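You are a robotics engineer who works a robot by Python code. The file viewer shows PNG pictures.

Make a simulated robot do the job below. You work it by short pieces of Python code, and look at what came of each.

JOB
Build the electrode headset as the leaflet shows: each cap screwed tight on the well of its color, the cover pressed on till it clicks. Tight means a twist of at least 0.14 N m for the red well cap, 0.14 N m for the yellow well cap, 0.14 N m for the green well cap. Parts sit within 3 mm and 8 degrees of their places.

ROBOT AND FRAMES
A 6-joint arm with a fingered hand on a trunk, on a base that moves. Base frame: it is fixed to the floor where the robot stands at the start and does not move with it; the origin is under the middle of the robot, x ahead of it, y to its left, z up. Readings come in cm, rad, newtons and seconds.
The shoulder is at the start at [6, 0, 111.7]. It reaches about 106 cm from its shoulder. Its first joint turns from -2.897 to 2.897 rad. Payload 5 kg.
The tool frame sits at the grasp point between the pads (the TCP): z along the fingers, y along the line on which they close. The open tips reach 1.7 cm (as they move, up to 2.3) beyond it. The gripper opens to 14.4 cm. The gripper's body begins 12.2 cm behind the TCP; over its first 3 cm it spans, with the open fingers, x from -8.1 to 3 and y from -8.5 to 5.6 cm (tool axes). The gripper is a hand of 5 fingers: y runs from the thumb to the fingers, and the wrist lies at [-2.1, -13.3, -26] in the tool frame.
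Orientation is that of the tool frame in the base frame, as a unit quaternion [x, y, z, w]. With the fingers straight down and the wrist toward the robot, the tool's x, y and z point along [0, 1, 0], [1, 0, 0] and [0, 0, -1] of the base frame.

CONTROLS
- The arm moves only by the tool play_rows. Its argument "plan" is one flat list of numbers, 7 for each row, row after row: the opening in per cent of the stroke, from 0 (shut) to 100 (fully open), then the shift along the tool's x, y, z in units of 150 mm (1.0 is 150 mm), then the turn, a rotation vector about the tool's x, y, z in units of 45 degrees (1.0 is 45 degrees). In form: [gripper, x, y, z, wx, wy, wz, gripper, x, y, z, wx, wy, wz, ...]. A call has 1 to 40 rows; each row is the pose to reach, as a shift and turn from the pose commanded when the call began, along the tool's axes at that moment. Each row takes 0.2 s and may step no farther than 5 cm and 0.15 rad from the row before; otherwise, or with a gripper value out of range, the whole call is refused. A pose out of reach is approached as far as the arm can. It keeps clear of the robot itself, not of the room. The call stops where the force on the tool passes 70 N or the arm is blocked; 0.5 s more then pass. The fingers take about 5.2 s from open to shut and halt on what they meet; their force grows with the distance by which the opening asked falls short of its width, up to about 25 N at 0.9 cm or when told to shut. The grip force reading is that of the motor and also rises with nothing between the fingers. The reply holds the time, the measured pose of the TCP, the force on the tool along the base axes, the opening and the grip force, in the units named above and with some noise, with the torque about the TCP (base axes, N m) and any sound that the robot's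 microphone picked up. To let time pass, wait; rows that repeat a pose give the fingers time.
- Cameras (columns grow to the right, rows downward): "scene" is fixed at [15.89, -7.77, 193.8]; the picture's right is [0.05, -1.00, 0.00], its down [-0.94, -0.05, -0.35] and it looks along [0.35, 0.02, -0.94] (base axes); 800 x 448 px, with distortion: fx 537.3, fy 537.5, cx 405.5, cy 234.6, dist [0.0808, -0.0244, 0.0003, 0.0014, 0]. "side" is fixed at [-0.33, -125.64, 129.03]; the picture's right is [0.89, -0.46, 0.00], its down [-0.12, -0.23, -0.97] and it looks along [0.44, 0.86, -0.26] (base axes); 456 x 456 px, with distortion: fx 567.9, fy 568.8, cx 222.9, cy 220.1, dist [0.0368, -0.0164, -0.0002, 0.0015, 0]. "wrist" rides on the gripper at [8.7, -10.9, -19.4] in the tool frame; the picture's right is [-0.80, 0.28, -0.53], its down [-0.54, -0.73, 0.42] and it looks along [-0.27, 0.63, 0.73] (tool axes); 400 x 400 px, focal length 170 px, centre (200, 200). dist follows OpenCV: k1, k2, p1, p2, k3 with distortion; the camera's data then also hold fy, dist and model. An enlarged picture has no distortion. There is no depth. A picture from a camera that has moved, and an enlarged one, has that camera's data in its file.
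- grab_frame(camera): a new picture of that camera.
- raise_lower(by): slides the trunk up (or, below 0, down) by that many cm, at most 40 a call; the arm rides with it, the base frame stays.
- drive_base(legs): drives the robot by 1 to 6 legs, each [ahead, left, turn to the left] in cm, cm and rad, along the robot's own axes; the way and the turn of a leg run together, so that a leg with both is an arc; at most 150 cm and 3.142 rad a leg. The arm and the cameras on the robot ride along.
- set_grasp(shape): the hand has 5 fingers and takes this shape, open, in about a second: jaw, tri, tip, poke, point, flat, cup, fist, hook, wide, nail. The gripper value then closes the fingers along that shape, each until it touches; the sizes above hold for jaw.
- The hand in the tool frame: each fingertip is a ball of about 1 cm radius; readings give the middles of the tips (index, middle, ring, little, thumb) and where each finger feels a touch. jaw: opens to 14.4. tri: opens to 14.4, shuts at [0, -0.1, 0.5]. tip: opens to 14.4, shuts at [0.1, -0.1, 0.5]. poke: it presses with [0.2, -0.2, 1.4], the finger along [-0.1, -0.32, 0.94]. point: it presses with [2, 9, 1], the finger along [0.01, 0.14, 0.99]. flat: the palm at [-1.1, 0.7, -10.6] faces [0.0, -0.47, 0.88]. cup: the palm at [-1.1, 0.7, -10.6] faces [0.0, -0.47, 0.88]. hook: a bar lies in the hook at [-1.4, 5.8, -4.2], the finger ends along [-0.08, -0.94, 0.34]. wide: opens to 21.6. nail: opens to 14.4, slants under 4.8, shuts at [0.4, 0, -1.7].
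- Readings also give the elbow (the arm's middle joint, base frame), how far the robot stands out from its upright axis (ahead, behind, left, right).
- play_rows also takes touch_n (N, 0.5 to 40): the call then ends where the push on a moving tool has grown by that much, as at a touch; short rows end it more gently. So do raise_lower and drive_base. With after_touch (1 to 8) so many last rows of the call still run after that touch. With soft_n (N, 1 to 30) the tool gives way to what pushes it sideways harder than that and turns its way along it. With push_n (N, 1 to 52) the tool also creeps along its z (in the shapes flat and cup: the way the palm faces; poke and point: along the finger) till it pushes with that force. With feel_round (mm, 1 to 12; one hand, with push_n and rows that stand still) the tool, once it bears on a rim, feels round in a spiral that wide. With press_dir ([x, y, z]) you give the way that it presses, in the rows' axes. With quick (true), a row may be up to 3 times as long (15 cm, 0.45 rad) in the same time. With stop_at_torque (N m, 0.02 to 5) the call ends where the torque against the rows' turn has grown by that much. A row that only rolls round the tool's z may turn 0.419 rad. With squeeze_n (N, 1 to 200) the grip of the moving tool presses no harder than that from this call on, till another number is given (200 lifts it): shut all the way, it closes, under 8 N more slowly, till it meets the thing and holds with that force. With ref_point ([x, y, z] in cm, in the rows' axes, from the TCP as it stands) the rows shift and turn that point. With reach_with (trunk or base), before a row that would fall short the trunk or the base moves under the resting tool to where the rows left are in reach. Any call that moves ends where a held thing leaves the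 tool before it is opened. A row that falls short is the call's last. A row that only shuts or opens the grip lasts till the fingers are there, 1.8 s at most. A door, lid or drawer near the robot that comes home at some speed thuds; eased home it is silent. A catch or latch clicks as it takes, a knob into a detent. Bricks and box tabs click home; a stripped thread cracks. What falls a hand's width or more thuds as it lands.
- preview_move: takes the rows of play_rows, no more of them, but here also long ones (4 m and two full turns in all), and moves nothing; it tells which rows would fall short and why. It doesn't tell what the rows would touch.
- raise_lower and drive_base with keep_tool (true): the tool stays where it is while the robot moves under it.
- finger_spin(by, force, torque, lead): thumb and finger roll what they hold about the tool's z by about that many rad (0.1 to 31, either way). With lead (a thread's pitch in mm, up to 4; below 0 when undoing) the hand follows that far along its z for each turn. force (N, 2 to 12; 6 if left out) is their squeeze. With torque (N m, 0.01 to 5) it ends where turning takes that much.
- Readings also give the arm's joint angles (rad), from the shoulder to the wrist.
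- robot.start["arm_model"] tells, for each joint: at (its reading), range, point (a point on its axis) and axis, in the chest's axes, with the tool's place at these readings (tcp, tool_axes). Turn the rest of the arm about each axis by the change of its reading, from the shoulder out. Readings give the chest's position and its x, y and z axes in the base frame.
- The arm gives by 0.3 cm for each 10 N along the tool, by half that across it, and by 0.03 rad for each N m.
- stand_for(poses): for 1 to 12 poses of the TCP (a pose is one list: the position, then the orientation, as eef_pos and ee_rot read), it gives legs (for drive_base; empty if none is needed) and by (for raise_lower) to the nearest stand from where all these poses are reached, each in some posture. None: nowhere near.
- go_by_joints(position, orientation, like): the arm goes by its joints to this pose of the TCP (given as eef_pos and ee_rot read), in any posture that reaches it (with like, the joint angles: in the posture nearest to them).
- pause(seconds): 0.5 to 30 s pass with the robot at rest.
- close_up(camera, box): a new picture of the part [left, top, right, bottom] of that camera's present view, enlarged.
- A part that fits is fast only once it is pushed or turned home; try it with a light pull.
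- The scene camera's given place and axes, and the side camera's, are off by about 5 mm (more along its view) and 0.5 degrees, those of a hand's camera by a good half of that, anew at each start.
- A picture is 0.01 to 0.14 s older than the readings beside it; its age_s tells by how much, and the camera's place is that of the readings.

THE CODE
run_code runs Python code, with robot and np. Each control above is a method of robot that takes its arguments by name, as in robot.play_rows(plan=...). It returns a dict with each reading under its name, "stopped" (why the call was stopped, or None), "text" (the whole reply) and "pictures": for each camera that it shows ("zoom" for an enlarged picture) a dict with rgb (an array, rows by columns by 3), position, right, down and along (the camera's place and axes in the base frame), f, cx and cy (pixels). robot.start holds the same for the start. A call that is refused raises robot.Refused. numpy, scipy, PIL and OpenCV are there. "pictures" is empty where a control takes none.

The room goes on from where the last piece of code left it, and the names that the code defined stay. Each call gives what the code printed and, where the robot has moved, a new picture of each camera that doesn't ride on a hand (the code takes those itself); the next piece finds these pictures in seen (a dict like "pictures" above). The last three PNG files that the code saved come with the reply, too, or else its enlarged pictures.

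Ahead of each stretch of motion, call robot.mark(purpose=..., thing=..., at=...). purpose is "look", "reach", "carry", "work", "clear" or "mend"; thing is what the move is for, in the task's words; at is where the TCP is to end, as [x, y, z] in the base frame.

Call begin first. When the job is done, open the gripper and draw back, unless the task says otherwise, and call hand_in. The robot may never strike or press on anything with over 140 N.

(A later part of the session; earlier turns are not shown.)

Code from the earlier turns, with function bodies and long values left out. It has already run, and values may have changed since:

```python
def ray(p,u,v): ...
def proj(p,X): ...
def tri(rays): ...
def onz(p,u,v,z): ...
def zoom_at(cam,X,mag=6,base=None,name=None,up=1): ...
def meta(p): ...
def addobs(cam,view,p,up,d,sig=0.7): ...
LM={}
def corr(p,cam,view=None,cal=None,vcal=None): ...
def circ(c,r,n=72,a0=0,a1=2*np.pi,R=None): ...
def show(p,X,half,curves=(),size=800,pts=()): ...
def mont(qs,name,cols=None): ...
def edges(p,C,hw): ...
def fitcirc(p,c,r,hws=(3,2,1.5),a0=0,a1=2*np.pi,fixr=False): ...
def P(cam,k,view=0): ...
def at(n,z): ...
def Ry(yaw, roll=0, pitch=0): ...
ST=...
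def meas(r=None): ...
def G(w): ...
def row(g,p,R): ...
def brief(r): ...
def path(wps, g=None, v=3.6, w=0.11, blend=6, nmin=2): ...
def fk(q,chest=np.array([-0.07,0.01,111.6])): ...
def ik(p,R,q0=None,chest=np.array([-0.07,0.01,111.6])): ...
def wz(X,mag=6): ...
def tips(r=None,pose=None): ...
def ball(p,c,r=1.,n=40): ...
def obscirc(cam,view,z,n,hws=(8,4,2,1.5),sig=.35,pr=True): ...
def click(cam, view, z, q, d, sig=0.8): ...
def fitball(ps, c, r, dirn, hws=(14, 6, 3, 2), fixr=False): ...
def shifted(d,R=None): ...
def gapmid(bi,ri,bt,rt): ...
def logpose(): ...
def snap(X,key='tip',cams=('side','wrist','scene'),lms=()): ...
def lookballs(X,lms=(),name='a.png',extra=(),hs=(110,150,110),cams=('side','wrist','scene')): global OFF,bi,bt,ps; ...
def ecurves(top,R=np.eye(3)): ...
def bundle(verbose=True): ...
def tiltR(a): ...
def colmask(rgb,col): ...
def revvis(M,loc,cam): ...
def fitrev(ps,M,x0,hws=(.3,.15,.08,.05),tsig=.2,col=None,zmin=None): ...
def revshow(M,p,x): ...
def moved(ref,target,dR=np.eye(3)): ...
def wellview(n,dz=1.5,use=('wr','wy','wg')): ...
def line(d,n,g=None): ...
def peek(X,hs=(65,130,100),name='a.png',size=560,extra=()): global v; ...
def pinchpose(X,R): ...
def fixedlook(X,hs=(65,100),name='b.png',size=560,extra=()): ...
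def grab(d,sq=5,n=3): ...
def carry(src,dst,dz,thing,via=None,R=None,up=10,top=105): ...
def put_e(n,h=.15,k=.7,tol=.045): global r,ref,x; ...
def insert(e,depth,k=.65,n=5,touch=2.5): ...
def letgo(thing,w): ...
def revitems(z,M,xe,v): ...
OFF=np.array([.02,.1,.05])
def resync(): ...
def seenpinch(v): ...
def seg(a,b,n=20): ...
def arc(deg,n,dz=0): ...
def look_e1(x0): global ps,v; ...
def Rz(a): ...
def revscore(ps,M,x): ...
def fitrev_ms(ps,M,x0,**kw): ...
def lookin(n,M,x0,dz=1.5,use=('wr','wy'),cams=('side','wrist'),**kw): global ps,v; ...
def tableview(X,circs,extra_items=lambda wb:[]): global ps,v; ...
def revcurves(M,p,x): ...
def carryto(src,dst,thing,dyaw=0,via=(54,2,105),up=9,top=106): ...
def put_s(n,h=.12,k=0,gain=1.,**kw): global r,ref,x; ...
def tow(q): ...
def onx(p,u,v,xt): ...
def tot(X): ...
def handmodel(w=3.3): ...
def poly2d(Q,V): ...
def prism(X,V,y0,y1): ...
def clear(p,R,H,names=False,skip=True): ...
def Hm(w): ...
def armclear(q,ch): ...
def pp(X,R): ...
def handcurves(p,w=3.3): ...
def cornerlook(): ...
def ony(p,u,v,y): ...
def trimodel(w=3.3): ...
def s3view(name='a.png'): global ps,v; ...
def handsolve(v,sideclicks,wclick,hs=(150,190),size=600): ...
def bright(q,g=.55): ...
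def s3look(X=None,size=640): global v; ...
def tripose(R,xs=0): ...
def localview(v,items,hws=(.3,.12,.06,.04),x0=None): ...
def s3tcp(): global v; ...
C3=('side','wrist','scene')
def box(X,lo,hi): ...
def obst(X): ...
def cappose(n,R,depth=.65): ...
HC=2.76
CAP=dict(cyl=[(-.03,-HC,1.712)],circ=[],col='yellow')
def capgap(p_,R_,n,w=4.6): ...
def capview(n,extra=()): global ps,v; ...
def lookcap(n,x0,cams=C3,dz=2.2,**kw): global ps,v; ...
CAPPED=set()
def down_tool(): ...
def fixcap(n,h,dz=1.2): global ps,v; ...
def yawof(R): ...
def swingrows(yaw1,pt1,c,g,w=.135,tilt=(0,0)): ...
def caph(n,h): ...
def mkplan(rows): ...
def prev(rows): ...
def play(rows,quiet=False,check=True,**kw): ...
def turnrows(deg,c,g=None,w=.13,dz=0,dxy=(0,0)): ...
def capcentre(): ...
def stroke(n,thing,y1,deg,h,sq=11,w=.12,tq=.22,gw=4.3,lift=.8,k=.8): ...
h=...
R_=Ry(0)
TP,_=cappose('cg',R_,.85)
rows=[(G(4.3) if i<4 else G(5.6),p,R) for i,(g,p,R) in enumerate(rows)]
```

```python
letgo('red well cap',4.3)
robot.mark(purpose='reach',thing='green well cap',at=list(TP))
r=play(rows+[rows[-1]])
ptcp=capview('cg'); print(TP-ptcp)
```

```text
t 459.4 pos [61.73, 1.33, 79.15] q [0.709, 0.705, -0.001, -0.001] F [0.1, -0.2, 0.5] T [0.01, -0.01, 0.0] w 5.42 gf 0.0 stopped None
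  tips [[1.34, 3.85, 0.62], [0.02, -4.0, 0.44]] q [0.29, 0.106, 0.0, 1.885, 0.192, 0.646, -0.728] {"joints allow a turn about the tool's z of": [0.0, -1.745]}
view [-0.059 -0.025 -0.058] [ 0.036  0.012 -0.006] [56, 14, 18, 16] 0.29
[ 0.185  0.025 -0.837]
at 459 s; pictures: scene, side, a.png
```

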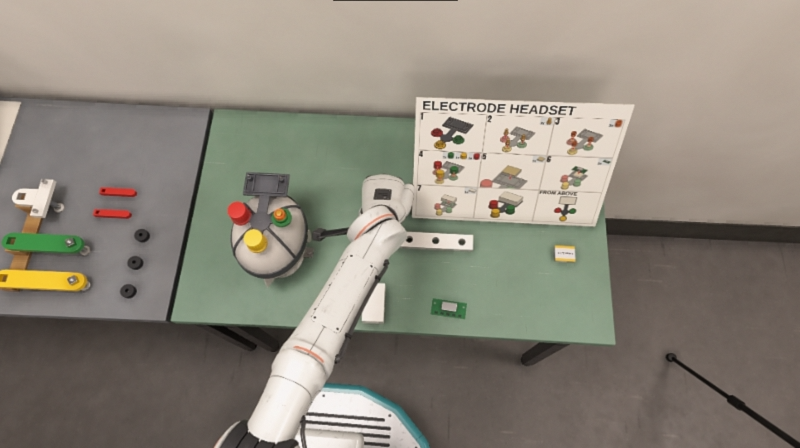

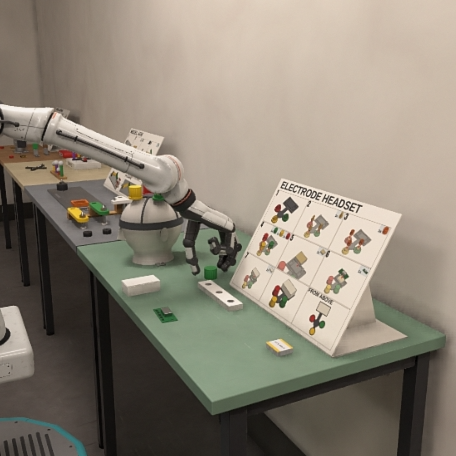

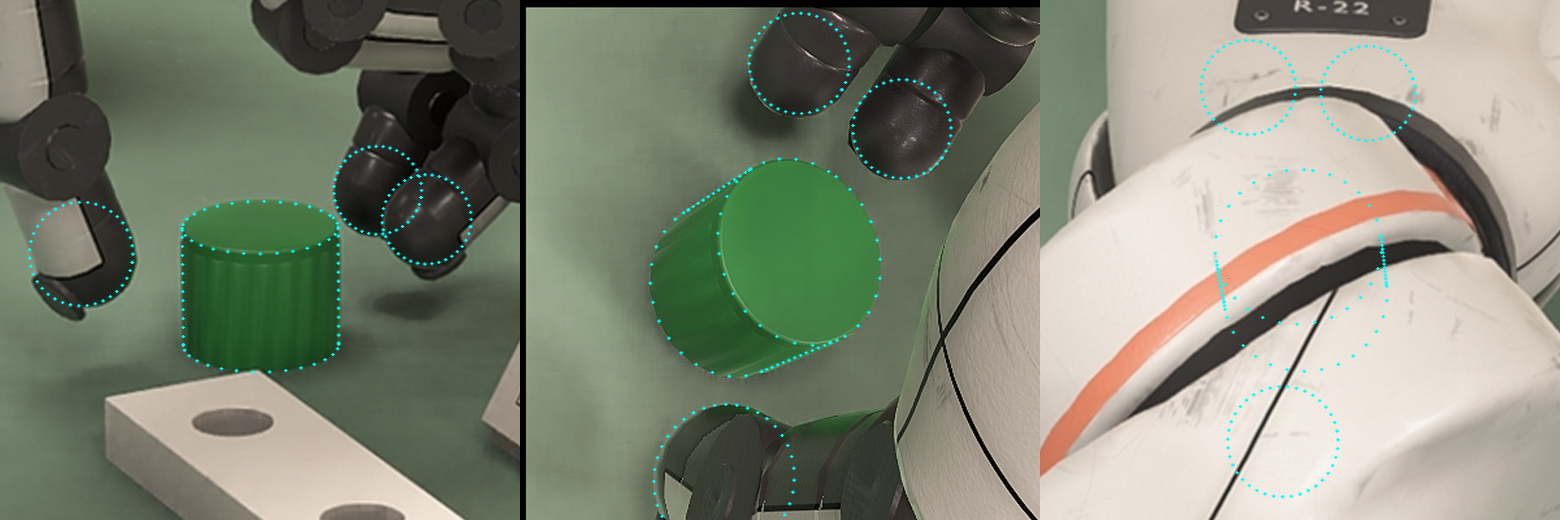

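```python
r=grab((TP-ptcp)*[.7,.7,.95],sq=7,n=4)
M=dict(CAP,col='green'); v=snap(LM['cg']-[0,0,.8]); print(capcentre())
xc=np.r_[LM['cg'],0,0]
mont([show(P(c,'tip',v),LM['cg']-[0,0,.8],h,revshow(M,P(c,'tip',v),xc),520) for c,h in zip(C3[:2],(130,200,140))],'a.png')
```

```text
t 462.7 pos [61.72, 1.44, 78.51] q [0.709, 0.705, -0.001, -0.001] F [-0.3, 0.2, -1.0] T [0.0, -0.02, 0.01] w 2.54 gf 6.4 stopped None
  tips [[1.3, 2.04, 0.58], [-0.04, -2.74, 0.38]] q [0.288, 0.113, 0.0, 1.897, 0.204, 0.627, -0.73] {'mean force': [-0.02, 0.13, 0.27], 'touch': [[0.73, 1.39, 0.56], [-1.14, 1.37, 0.63], None, None, [-0.21, -1.78, 0.39]], "joints allow a turn about the tool's z of": [0.0, -1.745]}
[-0.231 -0.053  2.593]
at 463 s; pictures: scene, side, a.png
```

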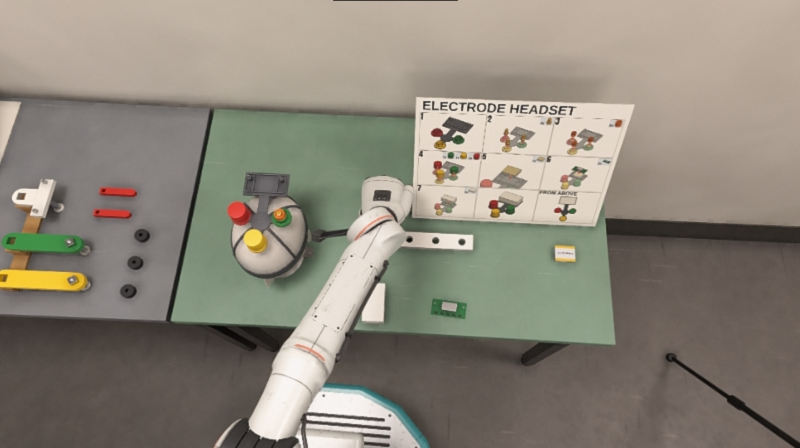

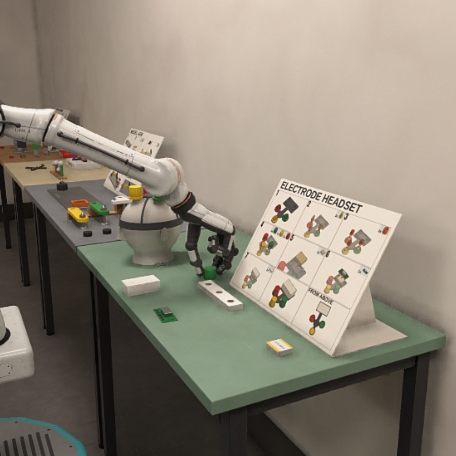

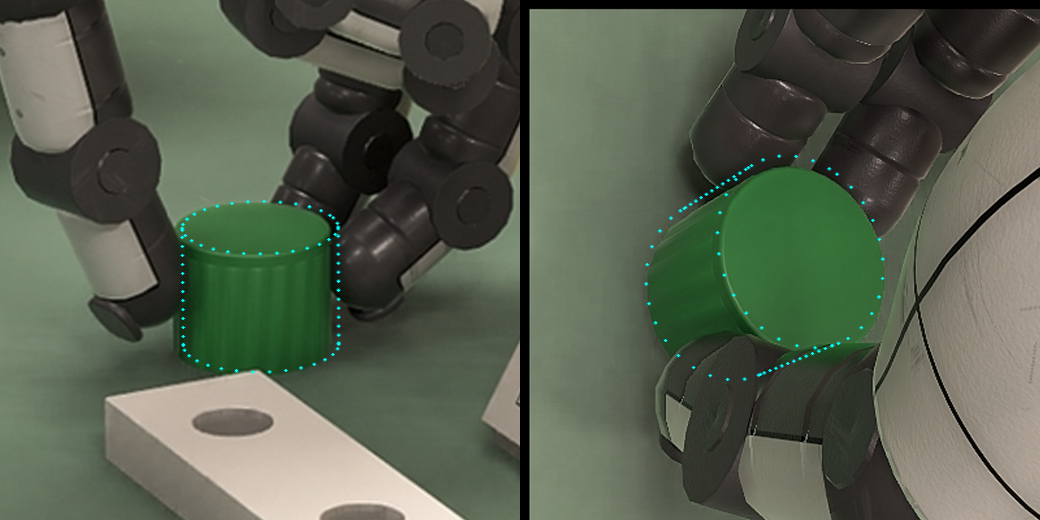

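```python
resync()
src=ST['p']+OFF+ST['R']@np.array([-.2,-.1,.5])+[0,0,.8-HC]
dst=LM['wg']+[0,-.1,1.75]
tgt=moved(src,dst,Rz(85))
rows=path([moved(src,src+[-1,0,10]),moved(src,np.array([57.5,6,101.]),Rz(45)),moved(src,np.r_[dst[:2],102.5],Rz(85)),tgt],blend=8)
print(len(rows),[clear(p,R,trimodel(3),) for g,p,R in rows]); 
assert min(clear(p,R,trimodel(3)) for g,p,R in rows[:-4])>2
robot.mark(purpose='carry',thing='green well cap',at=list(tgt[0]))
r=play(rows+[rows[-1]])
x=fixcap('wg',1.85,dz=2.2)
```

```text
22 [2.92, 3.51, 4.65, 6.07, 7.47, 9.0, 9.0, 9.0, 8.49, 8.04, 7.64, 7.18, 6.45, 5.58, 4.81, 4.62, 4.82, 5.04, 4.16, 2.3, 0.97, 0.46]
t 467.7 pos [54.77, 19.25, 99.89] q [0.046, 0.999, -0.001, -0.001] F [0.4, -0.9, -0.5] T [-0.01, 0.01, 0.0] w 2.53 gf 7.2 stopped None
  tips [[1.3, 2.04, 0.58], [-0.11, -2.7, 0.36]] q [0.126, 0.234, 0.0, 1.216, -0.073, 2.11, -2.271] {'touch': [[0.67, 1.43, 0.65], [-1.06, 1.5, 0.58], None, None, [-0.2, -1.84, 0.39]], "joints allow a turn about the tool's z of": [3.316, -0.349]}
rev [ 54.96   19.462 100.276] tilt [0.667 1.248] [61, 59] 0.28
bottom [0.127 0.109 1.512] [0.667 1.248]
at 468 s; pictures: scene, side, a.png
```

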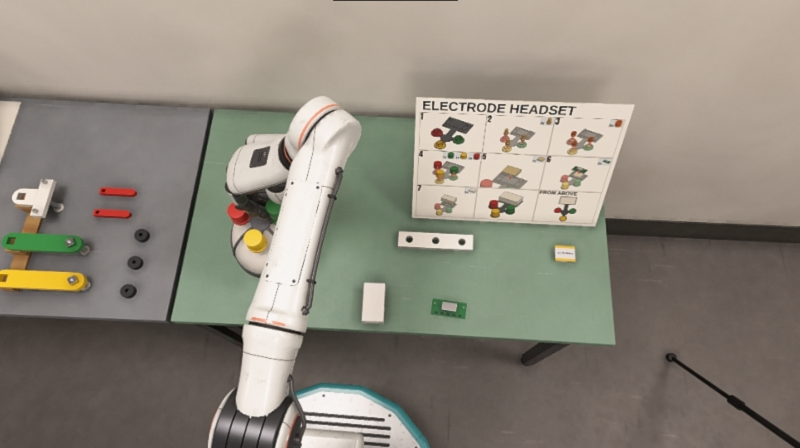

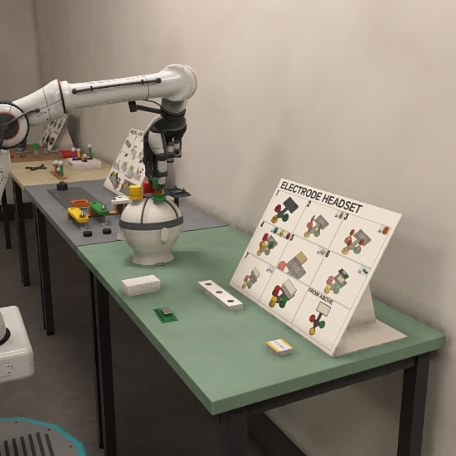

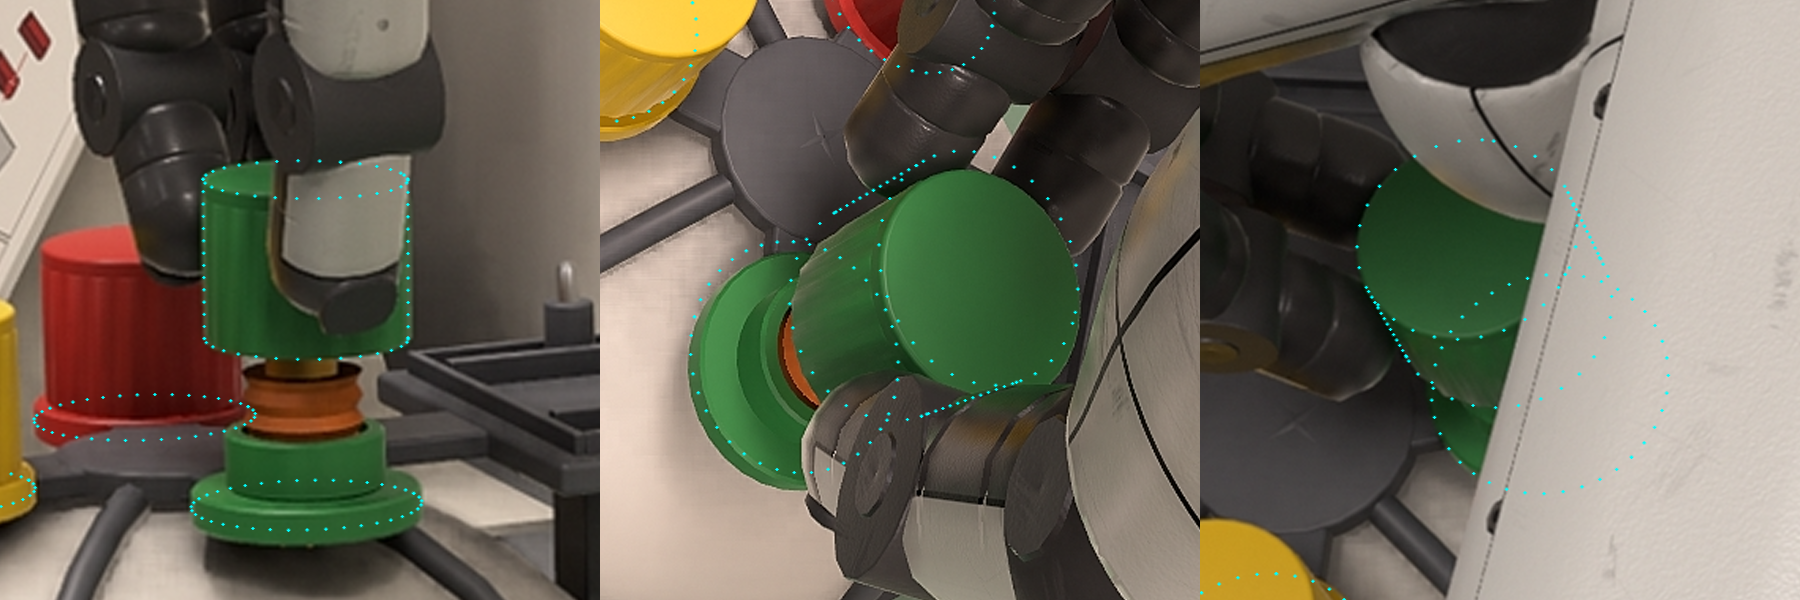

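```python
e=np.array([.14,.08,1.51]); d=np.r_[-e[:2]*.65,.45-e[2]]
robot.mark(purpose='carry',thing='green well cap',at=list(ST['p']+d-[0,0,.8]))
r=play(path([(ST['p']+d*[1,1,.55],ST['R']),(ST['p']+d,ST['R'])],v=.6,nmin=3))
x=fixcap('wg',.5,dz=1.8); ref=x[:3]-tiltR(x[3:]-np.radians([.9,0]))@np.array([0,0,HC]); e=ref-LM['wg']; print(e)
if np.linalg.norm(e[:2])<.14:
    r=insert(e,e[2]+.65,k=.5,n=7,touch=2.5); caph('wg',-.37); print(capcentre())
```

```text
t 468.9 pos [54.58, 19.33, 99.05] q [0.046, 0.999, -0.001, -0.001] F [-0.9, -0.2, -0.4] T [-0.02, 0.01, -0.04] w 2.49 gf 7.1 stopped None
  tips [[1.3, 2.04, 0.58], [-0.11, -2.7, 0.36]] q [0.129, 0.223, 0.0, 1.251, -0.059, 2.082, -2.271] {'touch': [[0.65, 1.41, 0.58], [-1.14, 1.5, 0.67], None, None, [-0.13, -1.81, 0.47]], "joints allow a turn about the tool's z of": [3.316, -0.349]}
rev [54.79  19.325 99.417] tilt [0.985 1.193] [70, 59] 0.28
bottom [-0.04  -0.013  0.653] [0.985 1.193]
[-0.04  -0.056  0.653]
t 470.9 pos [54.68, 19.16, 98.03] q [0.046, 0.999, -0.001, -0.001] F [1.0, 0.3, 0.0] T [0.0, 0.03, 0.03] w 2.45 gf 6.7 stopped stopped in row 8: the force on the tool changed by as much as was asked; the commanded pose now lies on the row's line, as far along as the tool got
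  tips [[1.25, 1.9, 0.63], [-0.03, -2.57, 0.3]] q [0.127, 0.216, 0.0, 1.285, -0.044, 2.049, -2.269] {'touch': [[0.63, 1.42, 0.63], [-1.09, 1.54, 0.45], None, None, [-0.15, -1.63, 0.46]], "joints allow a turn about the tool's z of": [3.316, -0.349], 'stopped in row 8': "the force on the tool changed by as much as was asked; the commanded pose now lies on the row's line, as far along as the tool got"}
rev [54.792 19.405 98.384] tilt [1.044 0.145] [83, 65] 0.28
bottom [ 0.012  0.07  -0.379] [1.044 0.145]
height on axis -0.375
[-0.362  0.     2.491]
at 471 s; pictures: scene, side, a.png
```

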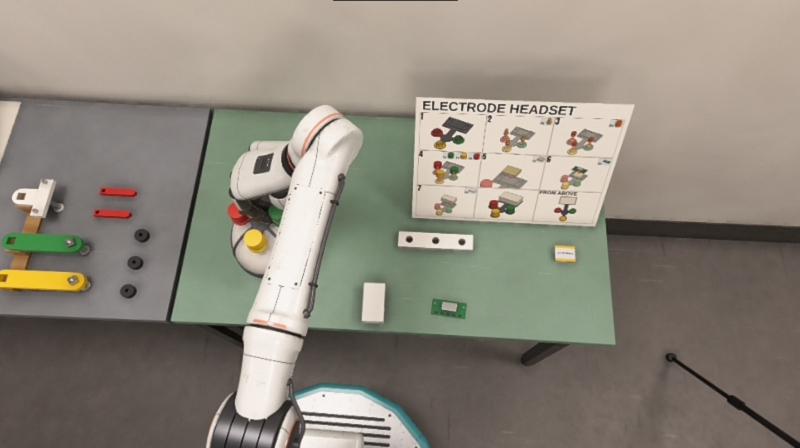

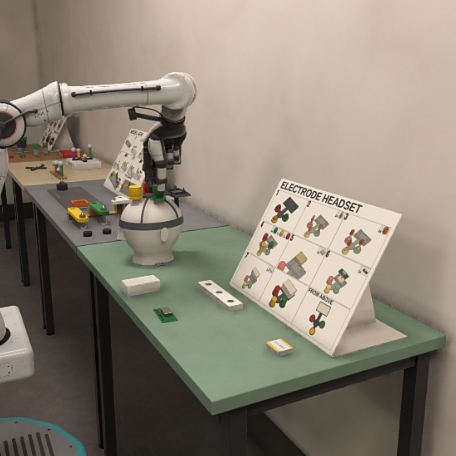

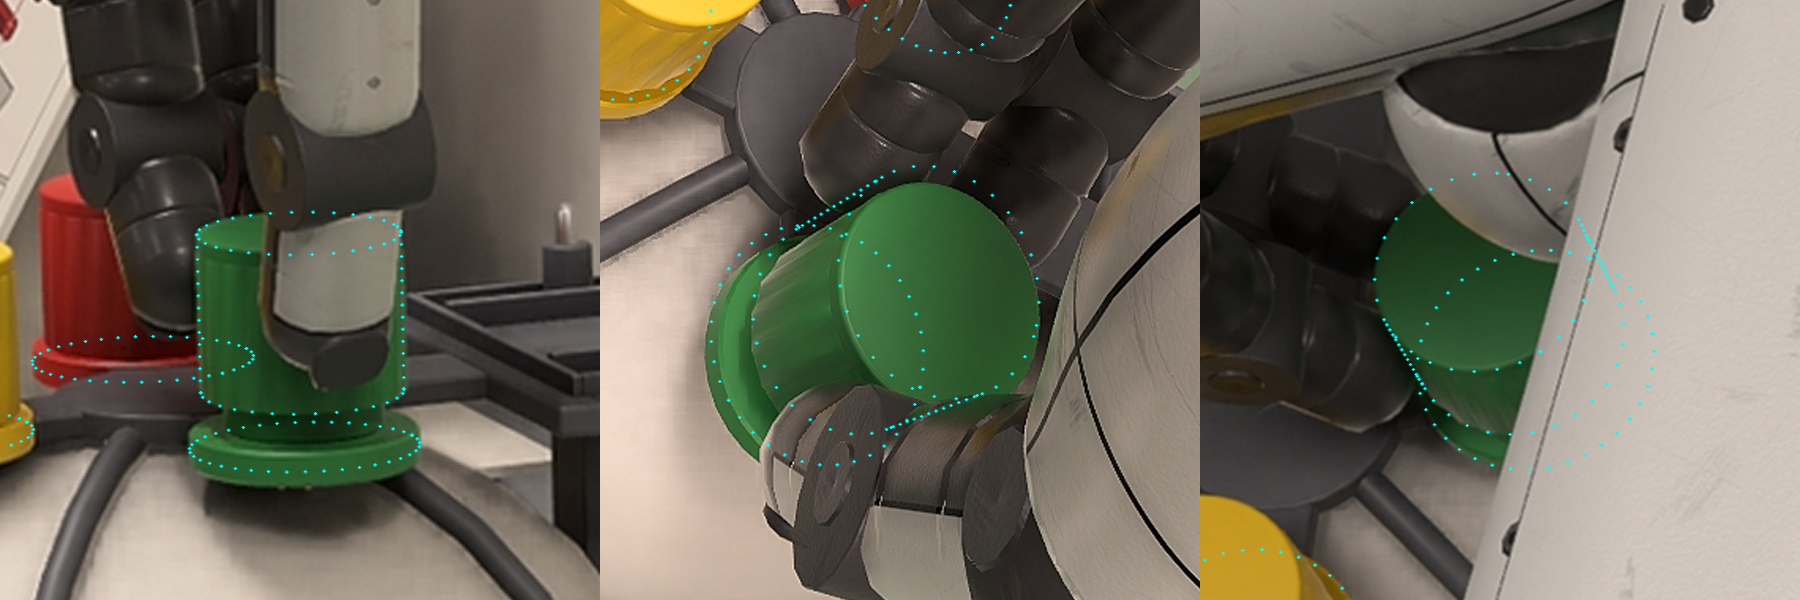

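```python
CT=np.array([-.2,-.02,.5]); rows=turnrows(187,CT,w=.11)
robot.mark(purpose='work',thing='green well cap',at=list(rows[-1][1]))
r=play(rows+[rows[-1]]*2,push_n=2.5,press_dir=down_tool(),stop_at_torque=.22,squeeze_n=8); print(yawof(ST['R']),capcentre())
caph('wg',-.47)
```

```text
t 477.9 pos [55.1, 19.0, 97.96] q [0.994, -0.106, 0.004, 0.001] F [3.4, -0.8, 2.9] T [-0.01, -0.03, 0.0] w 2.45 gf 8.2 stopped None
  tips [[1.25, 1.9, 0.63], [-0.03, -2.57, 0.3]] q [-0.377, 0.304, 0.0, 1.175, -1.644, 2.585, 0.934] {'mean force': [4.3, -0.55, 3.3], 'touch': [[0.76, 1.44, 0.58], [-1.17, 1.45, 0.42], None, None, [-0.2, -1.88, 0.36]], "joints allow a turn about the tool's z of": [0.0, -3.665]}
-102.174016663864 [-0.298 -0.019  2.465]
rev [54.773 19.431 98.25 ] tilt [-0.575  0.325] [44, 18] 0.24
bottom [-0.015  0.019 -0.514] [-0.575  0.325]
height on axis -0.506
at 478 s; pictures: scene, side, a.png
```

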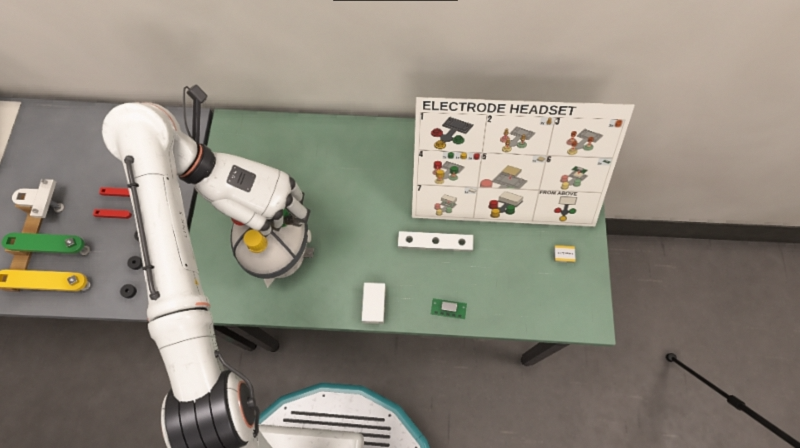

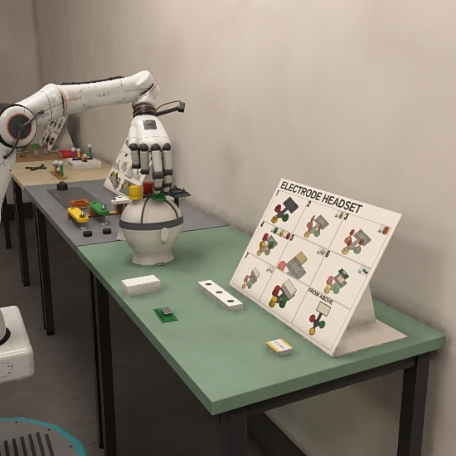

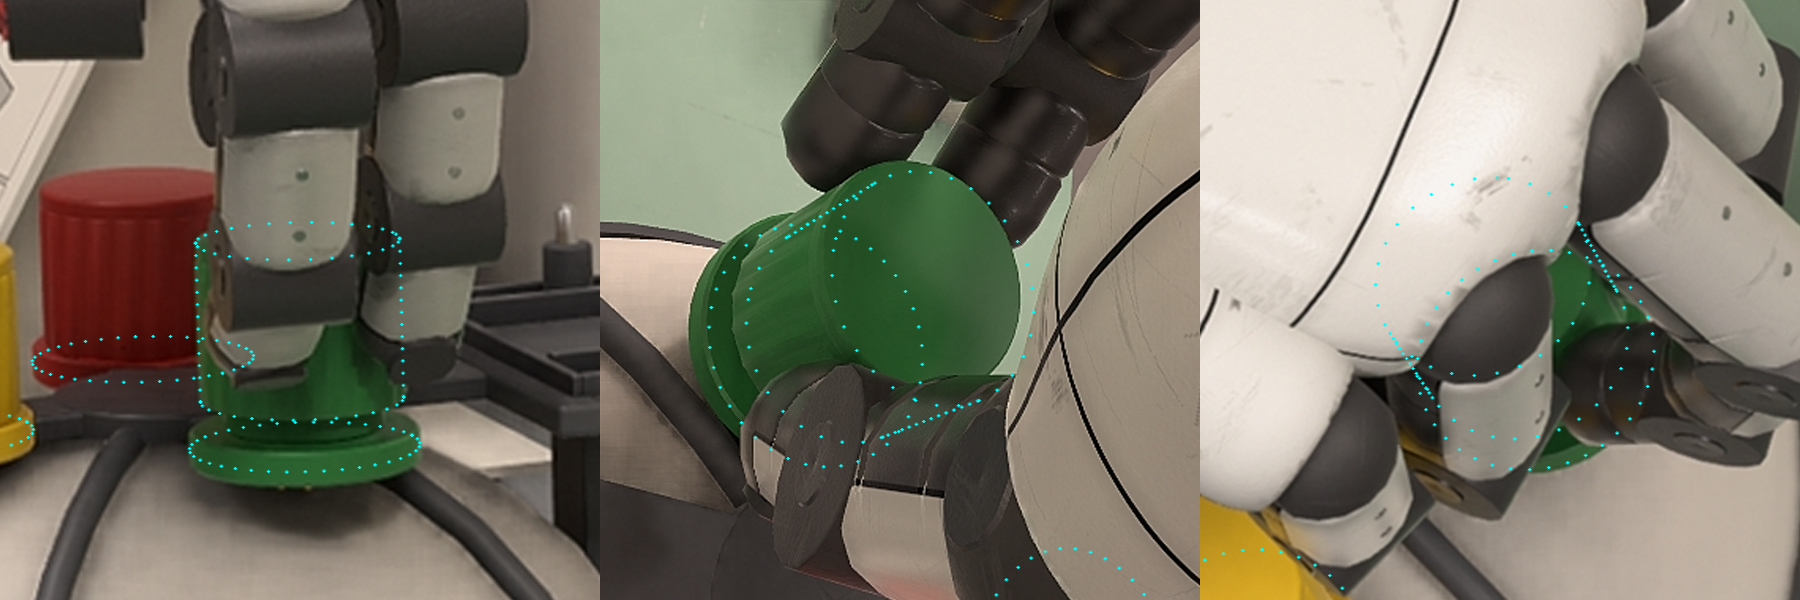

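```python
AX=np.array([54.88,19.12]); CT=np.array([0,.12,.5]); h=-.475
r=stroke('wg','green well cap',87,186,h+.08); h-=.102
caph('wg',h)
```

```text
t 486.9 pos [54.99, 18.98, 97.7] q [0.027, 1.0, 0.003, -0.002] F [-0.8, 0.8, 0.2] T [0.03, 0.01, 0.06] w 2.35 gf 10.3 stopped None
  tips [[1.39, 2.2, 0.62], [0.02, -2.54, 0.45]] q [0.133, 0.241, 0.0, 1.264, -0.056, 2.084, -2.325] {'mean force': [-0.41, 1.25, 0.21], 'touch': [[0.81, 1.62, 0.64], [-0.95, 1.57, 0.52], None, None, [0.09, -1.59, 0.4]], "joints allow a turn about the tool's z of": [3.316, -0.349]}
  centre [0.033 0.078 2.518]
t 493.6 pos [54.9, 19.42, 97.59] q [0.997, -0.08, 0.005, 0.007] F [-0.3, -2.2, 2.5] T [-0.02, -0.04, 0.04] w 2.47 gf 11.0 stopped None
  tips [[1.39, 2.2, 0.62], [0.02, -2.54, 0.45]] q [-0.389, 0.279, 0.0, 1.22, -1.593, 2.503, 0.974] {'mean force': [0.6, -1.22, 3.1], 'touch': [[0.97, 1.56, 0.63], [-0.92, 1.55, 0.52], None, None, [0.1, -1.67, 0.38]], "joints allow a turn about the tool's z of": [0.175, -3.665]}
yaw -99.17525130357865 centre [0.033 0.078 2.518]
rev [54.77  19.451 98.18 ] tilt [ 1.773 -0.344] [27, 11] 0.16
bottom [ 0.014  0.151 -0.583] [ 1.773 -0.344]
height on axis -0.572
at 494 s; pictures: scene, side, a.png
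```

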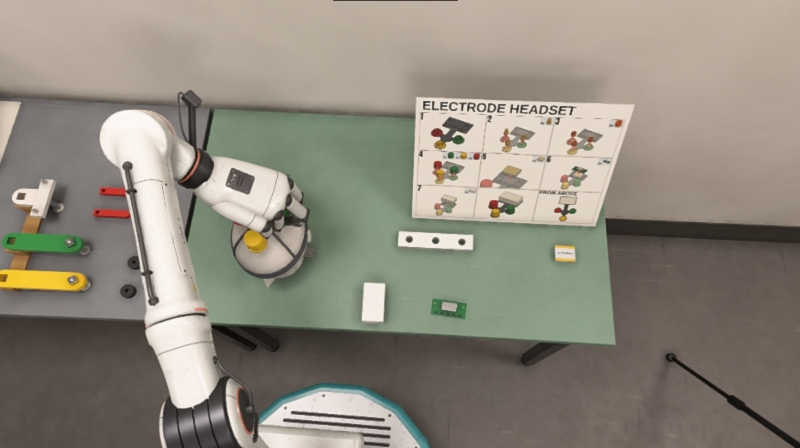

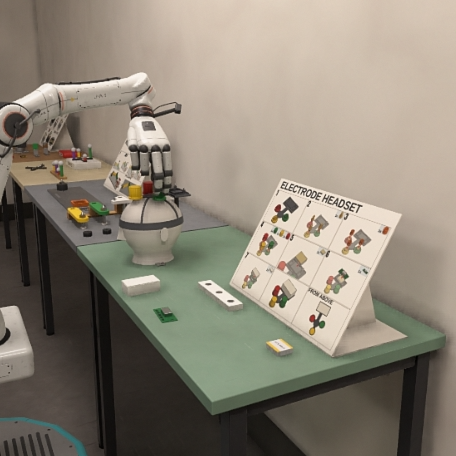

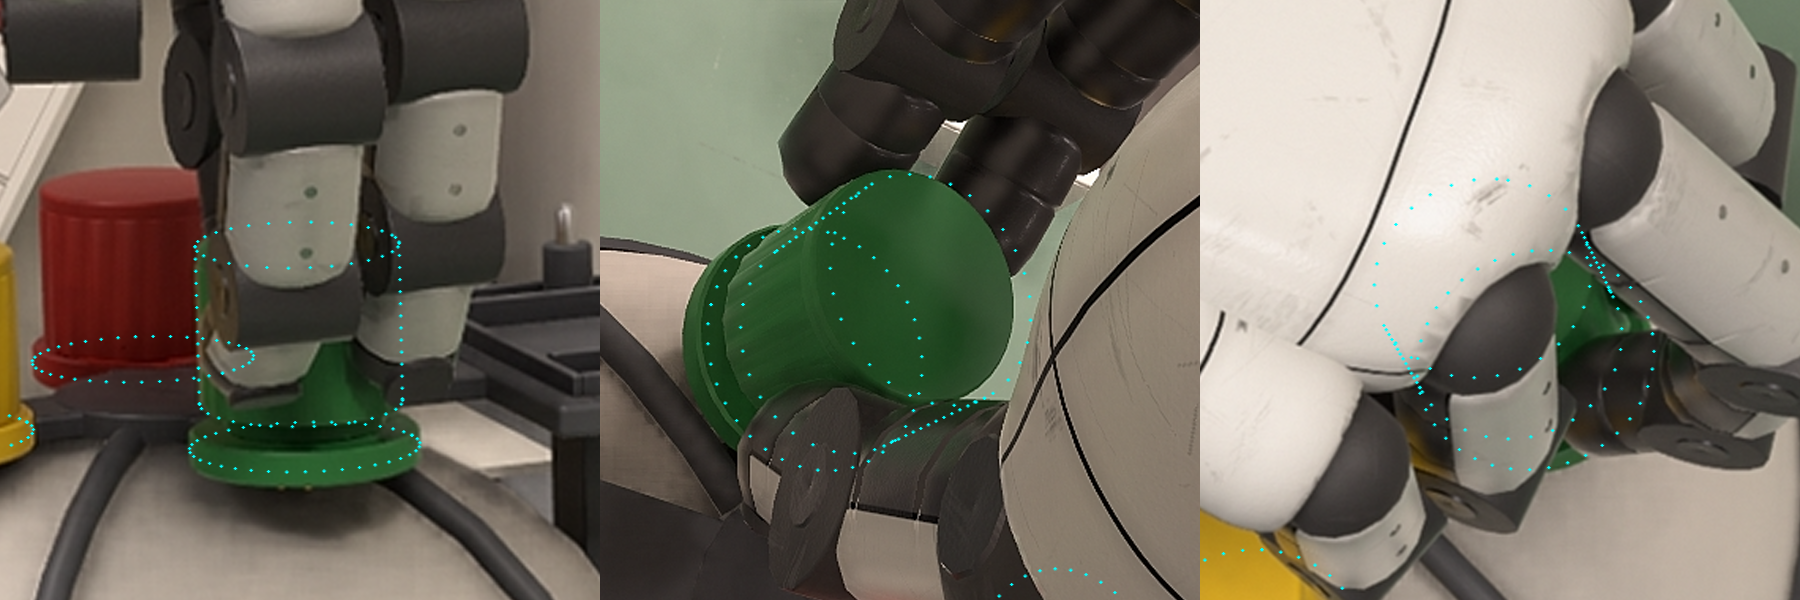

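```python
for i in range(3):
    r=stroke('wg','green well cap',88,188,h+.08); h-=.103
    if r['stopped'] or np.linalg.norm(r['mean force'][:2])>8: break
caph('wg',h)
```

```text
t 502.0 pos [54.86, 19.03, 97.58] q [0.015, 1.0, 0.005, -0.003] F [0.0, 1.3, -0.2] T [0.01, 0.01, 0.01] w 2.61 gf 11.0 stopped None
  tips [[1.36, 2.23, 0.62], [-0.01, -2.43, 0.33]] q [0.133, 0.253, 0.0, 1.251, -0.068, 2.11, -2.354] {'mean force': [-0.22, 1.07, -0.1], 'touch': [[0.97, 1.62, 0.67], [-0.89, 1.62, 0.59], None, None, [-0.09, -1.56, 0.32]], "joints allow a turn about the tool's z of": [3.491, -0.349]}
  centre [0.059 0.135 2.466]
t 508.6 pos [55.0, 19.32, 97.55] q [0.996, -0.085, 0.005, 0.008] F [0.6, 1.2, 4.6] T [-0.03, 0.0, 0.0] w 2.63 gf 10.9 stopped None
  tips [[1.24, 2.08, 0.57], [-0.1, -2.46, 0.42]] q [-0.389, 0.283, 0.0, 1.218, -1.604, 2.513, 0.976] {'mean force': [0.28, 1.42, 3.18], 'touch': [[0.89, 1.54, 0.45], [-0.77, 1.48, 0.5], None, None, [-0.04, -1.57, 0.4]], "joints allow a turn about the tool's z of": [0.175, -3.665]}
yaw -99.75576172092354 centre [-0.069  0.053  2.413]
t 517.6 pos [54.9, 18.86, 97.52] q [0.02, 1.0, 0.003, -0.001] F [-0.2, 3.2, 0.4] T [0.04, 0.02, -0.04] w 2.64 gf 10.5 stopped None
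  tips [[1.31, 2.36, 0.51], [-0.01, -2.28, 0.43]] q [0.134, 0.243, 0.0, 1.267, -0.061, 2.093, -2.344] {'mean force': [-0.56, 3.1, 0.28], 'touch': [[0.95, 1.56, 0.63], [-0.78, 1.78, 0.56], None, None, [-0.1, -1.47, 0.37]], "joints allow a turn about the tool's z of": [3.491, -0.349]}
  centre [-0.057  0.296  2.476]
t 524.1 pos [54.91, 19.27, 97.27] q [0.996, -0.087, 0.003, 0.007] F [6.7, 4.0, 3.1] T [0.08, -0.02, 0.03] w 2.7 gf 11.4 stopped None
  tips [[1.34, 2.05, 0.58], [0.05, -2.55, 0.48]] q [-0.386, 0.284, 0.0, 1.218, -1.6, 2.515, 0.974] {'mean force': [5.37, 5.3, 2.91], 'touch': [[1.07, 1.44, 0.5], [-0.87, 1.4, 0.48], None, None, [-0.11, -1.7, 0.39]], "joints allow a turn about the tool's z of": [0.175, -3.665]}
yaw -99.98416233218325 centre [-0.194  0.055  2.517]
t 533.5 pos [54.74, 18.82, 97.48] q [0.021, 1.0, 0.004, -0.003] F [-0.2, 0.0, -0.5] T [0.03, -0.01, -0.01] w 2.92 gf 11.0 stopped None
  tips [[1.22, 2.49, 0.48], [-0.13, -2.25, 0.35]] q [0.138, 0.246, 0.0, 1.265, -0.061, 2.098, -2.347] {'mean force': [-0.28, 0.21, 0.13], 'touch': [[0.86, 1.78, 0.5], [-0.91, 2.04, 0.56], None, None, [-0.08, -1.36, 0.45]], "joints allow a turn about the tool's z of": [3.491, -0.349]}
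  centre [-0.21   0.39   2.541]
t 540.1 pos [54.89, 19.27, 97.24] q [0.996, -0.086, 0.006, 0.003] F [2.2, 9.3, 4.0] T [0.1, -0.03, 0.04] w 2.92 gf 10.7 stopped None
  tips [[1.2, 2.31, 0.49], [-0.03, -2.48, 0.46]] q [-0.386, 0.276, 0.0, 1.229, -1.581, 2.498, 0.991] {'mean force': [1.2, 8.23, 2.45], 'touch': [[0.8, 1.58, 0.44], [-0.85, 1.49, 0.43], None, None, [-0.13, -1.57, 0.35]], "joints allow a turn about the tool's z of": [0.175, -3.665]}
yaw -99.86997185355148 centre [-0.031  0.127  2.507]
rev [54.789 19.486 97.66 ] tilt [-1.636  1.234] [32, 8] 0.19
bottom [-0.043  0.022 -1.102] [-1.636  1.234]
height on axis -1.084
at 540 s; pictures: scene, side, a.png
```

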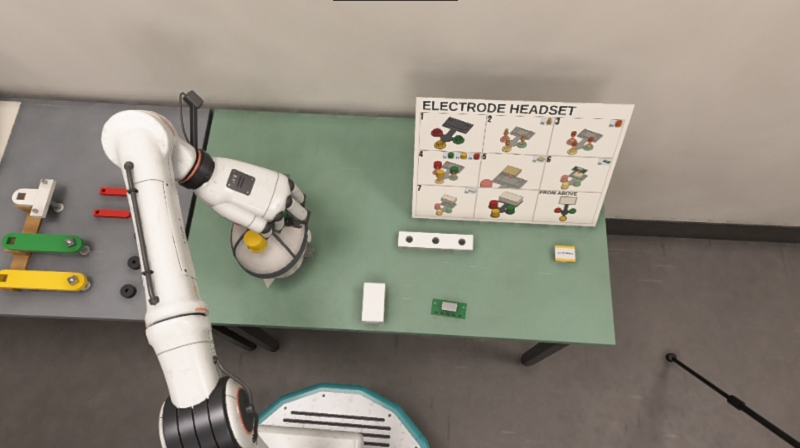

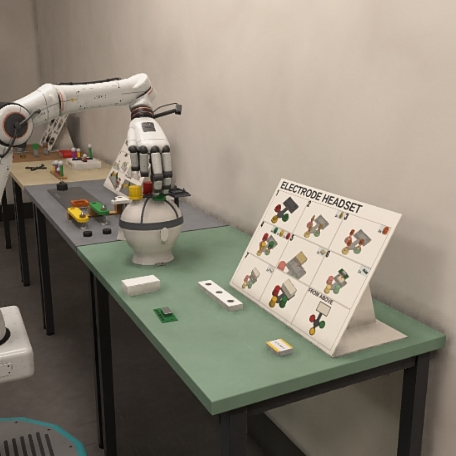

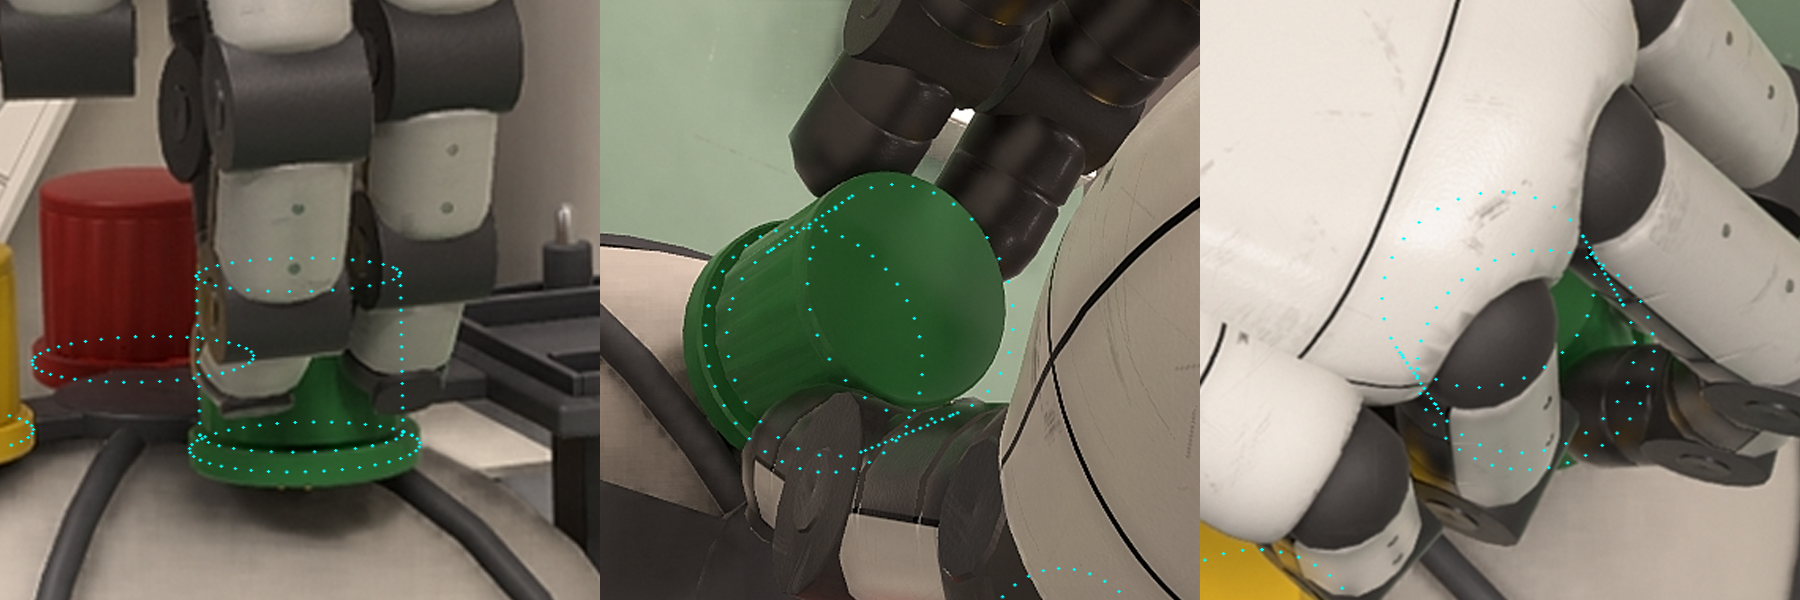

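```python
AX=np.array([54.92,19.23])
r=stroke('wg','green well cap',88,187,h+.1,sq=12,w=.094)
print([robot.pause(seconds=.5)['wrist_torque'] for i in range(1)])
caph('wg',-.96)
```

```text
t 549.8 pos [54.78, 18.92, 97.38] q [0.02, 1.0, -0.003, -0.001] F [2.5, 1.1, -0.3] T [0.01, -0.08, -0.02] w 2.85 gf 12.1 stopped None
  tips [[1.17, 2.38, 0.52], [-0.02, -2.32, 0.44]] q [0.129, 0.241, 0.0, 1.267, -0.068, 2.087, -2.337] {'mean force': [0.0, 0.67, -0.25], 'touch': [[0.97, 1.71, 0.54], [-0.79, 1.86, 0.6], None, None, [-0.11, -1.58, 0.29]], "joints allow a turn about the tool's z of": [3.316, -0.349]}
  centre [-0.079  0.249  2.47 ]
t 558.5 pos [54.56, 19.39, 97.32] q [0.999, -0.037, 0.004, -0.001] F [-3.6, 3.2, 0.6] T [0.03, -0.03, 0.22] w 2.66 gf 11.6 stopped stopped in row 36: the torque grew by the amount asked; the commanded pose is now the measured one
  tips [[1.31, 2.35, 0.57], [-0.22, -2.3, 0.42]] q [-0.391, 0.229, 0.0, 1.286, -1.499, 2.379, 1.005] {'touch': [[0.91, 1.77, 0.56], [-0.71, 1.44, 0.44], None, None, [0.09, -1.51, 0.4]], "joints allow a turn about the tool's z of": [0.175, -3.491], 'stopped in row 36': 'the torque grew by the amount asked; the commanded pose is now the measured one'}
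yaw -94.24219279332289 centre [0.185 0.197 2.429]
[[0.01, -0.02, 0.21]]
rev [54.798 19.552 97.636] tilt [-1.43   1.419] [33, 5] 0.22
bottom [-0.043  0.098 -1.126] [-1.43   1.419]
height on axis -1.094
at 559 s; pictures: scene, side, a.png
```

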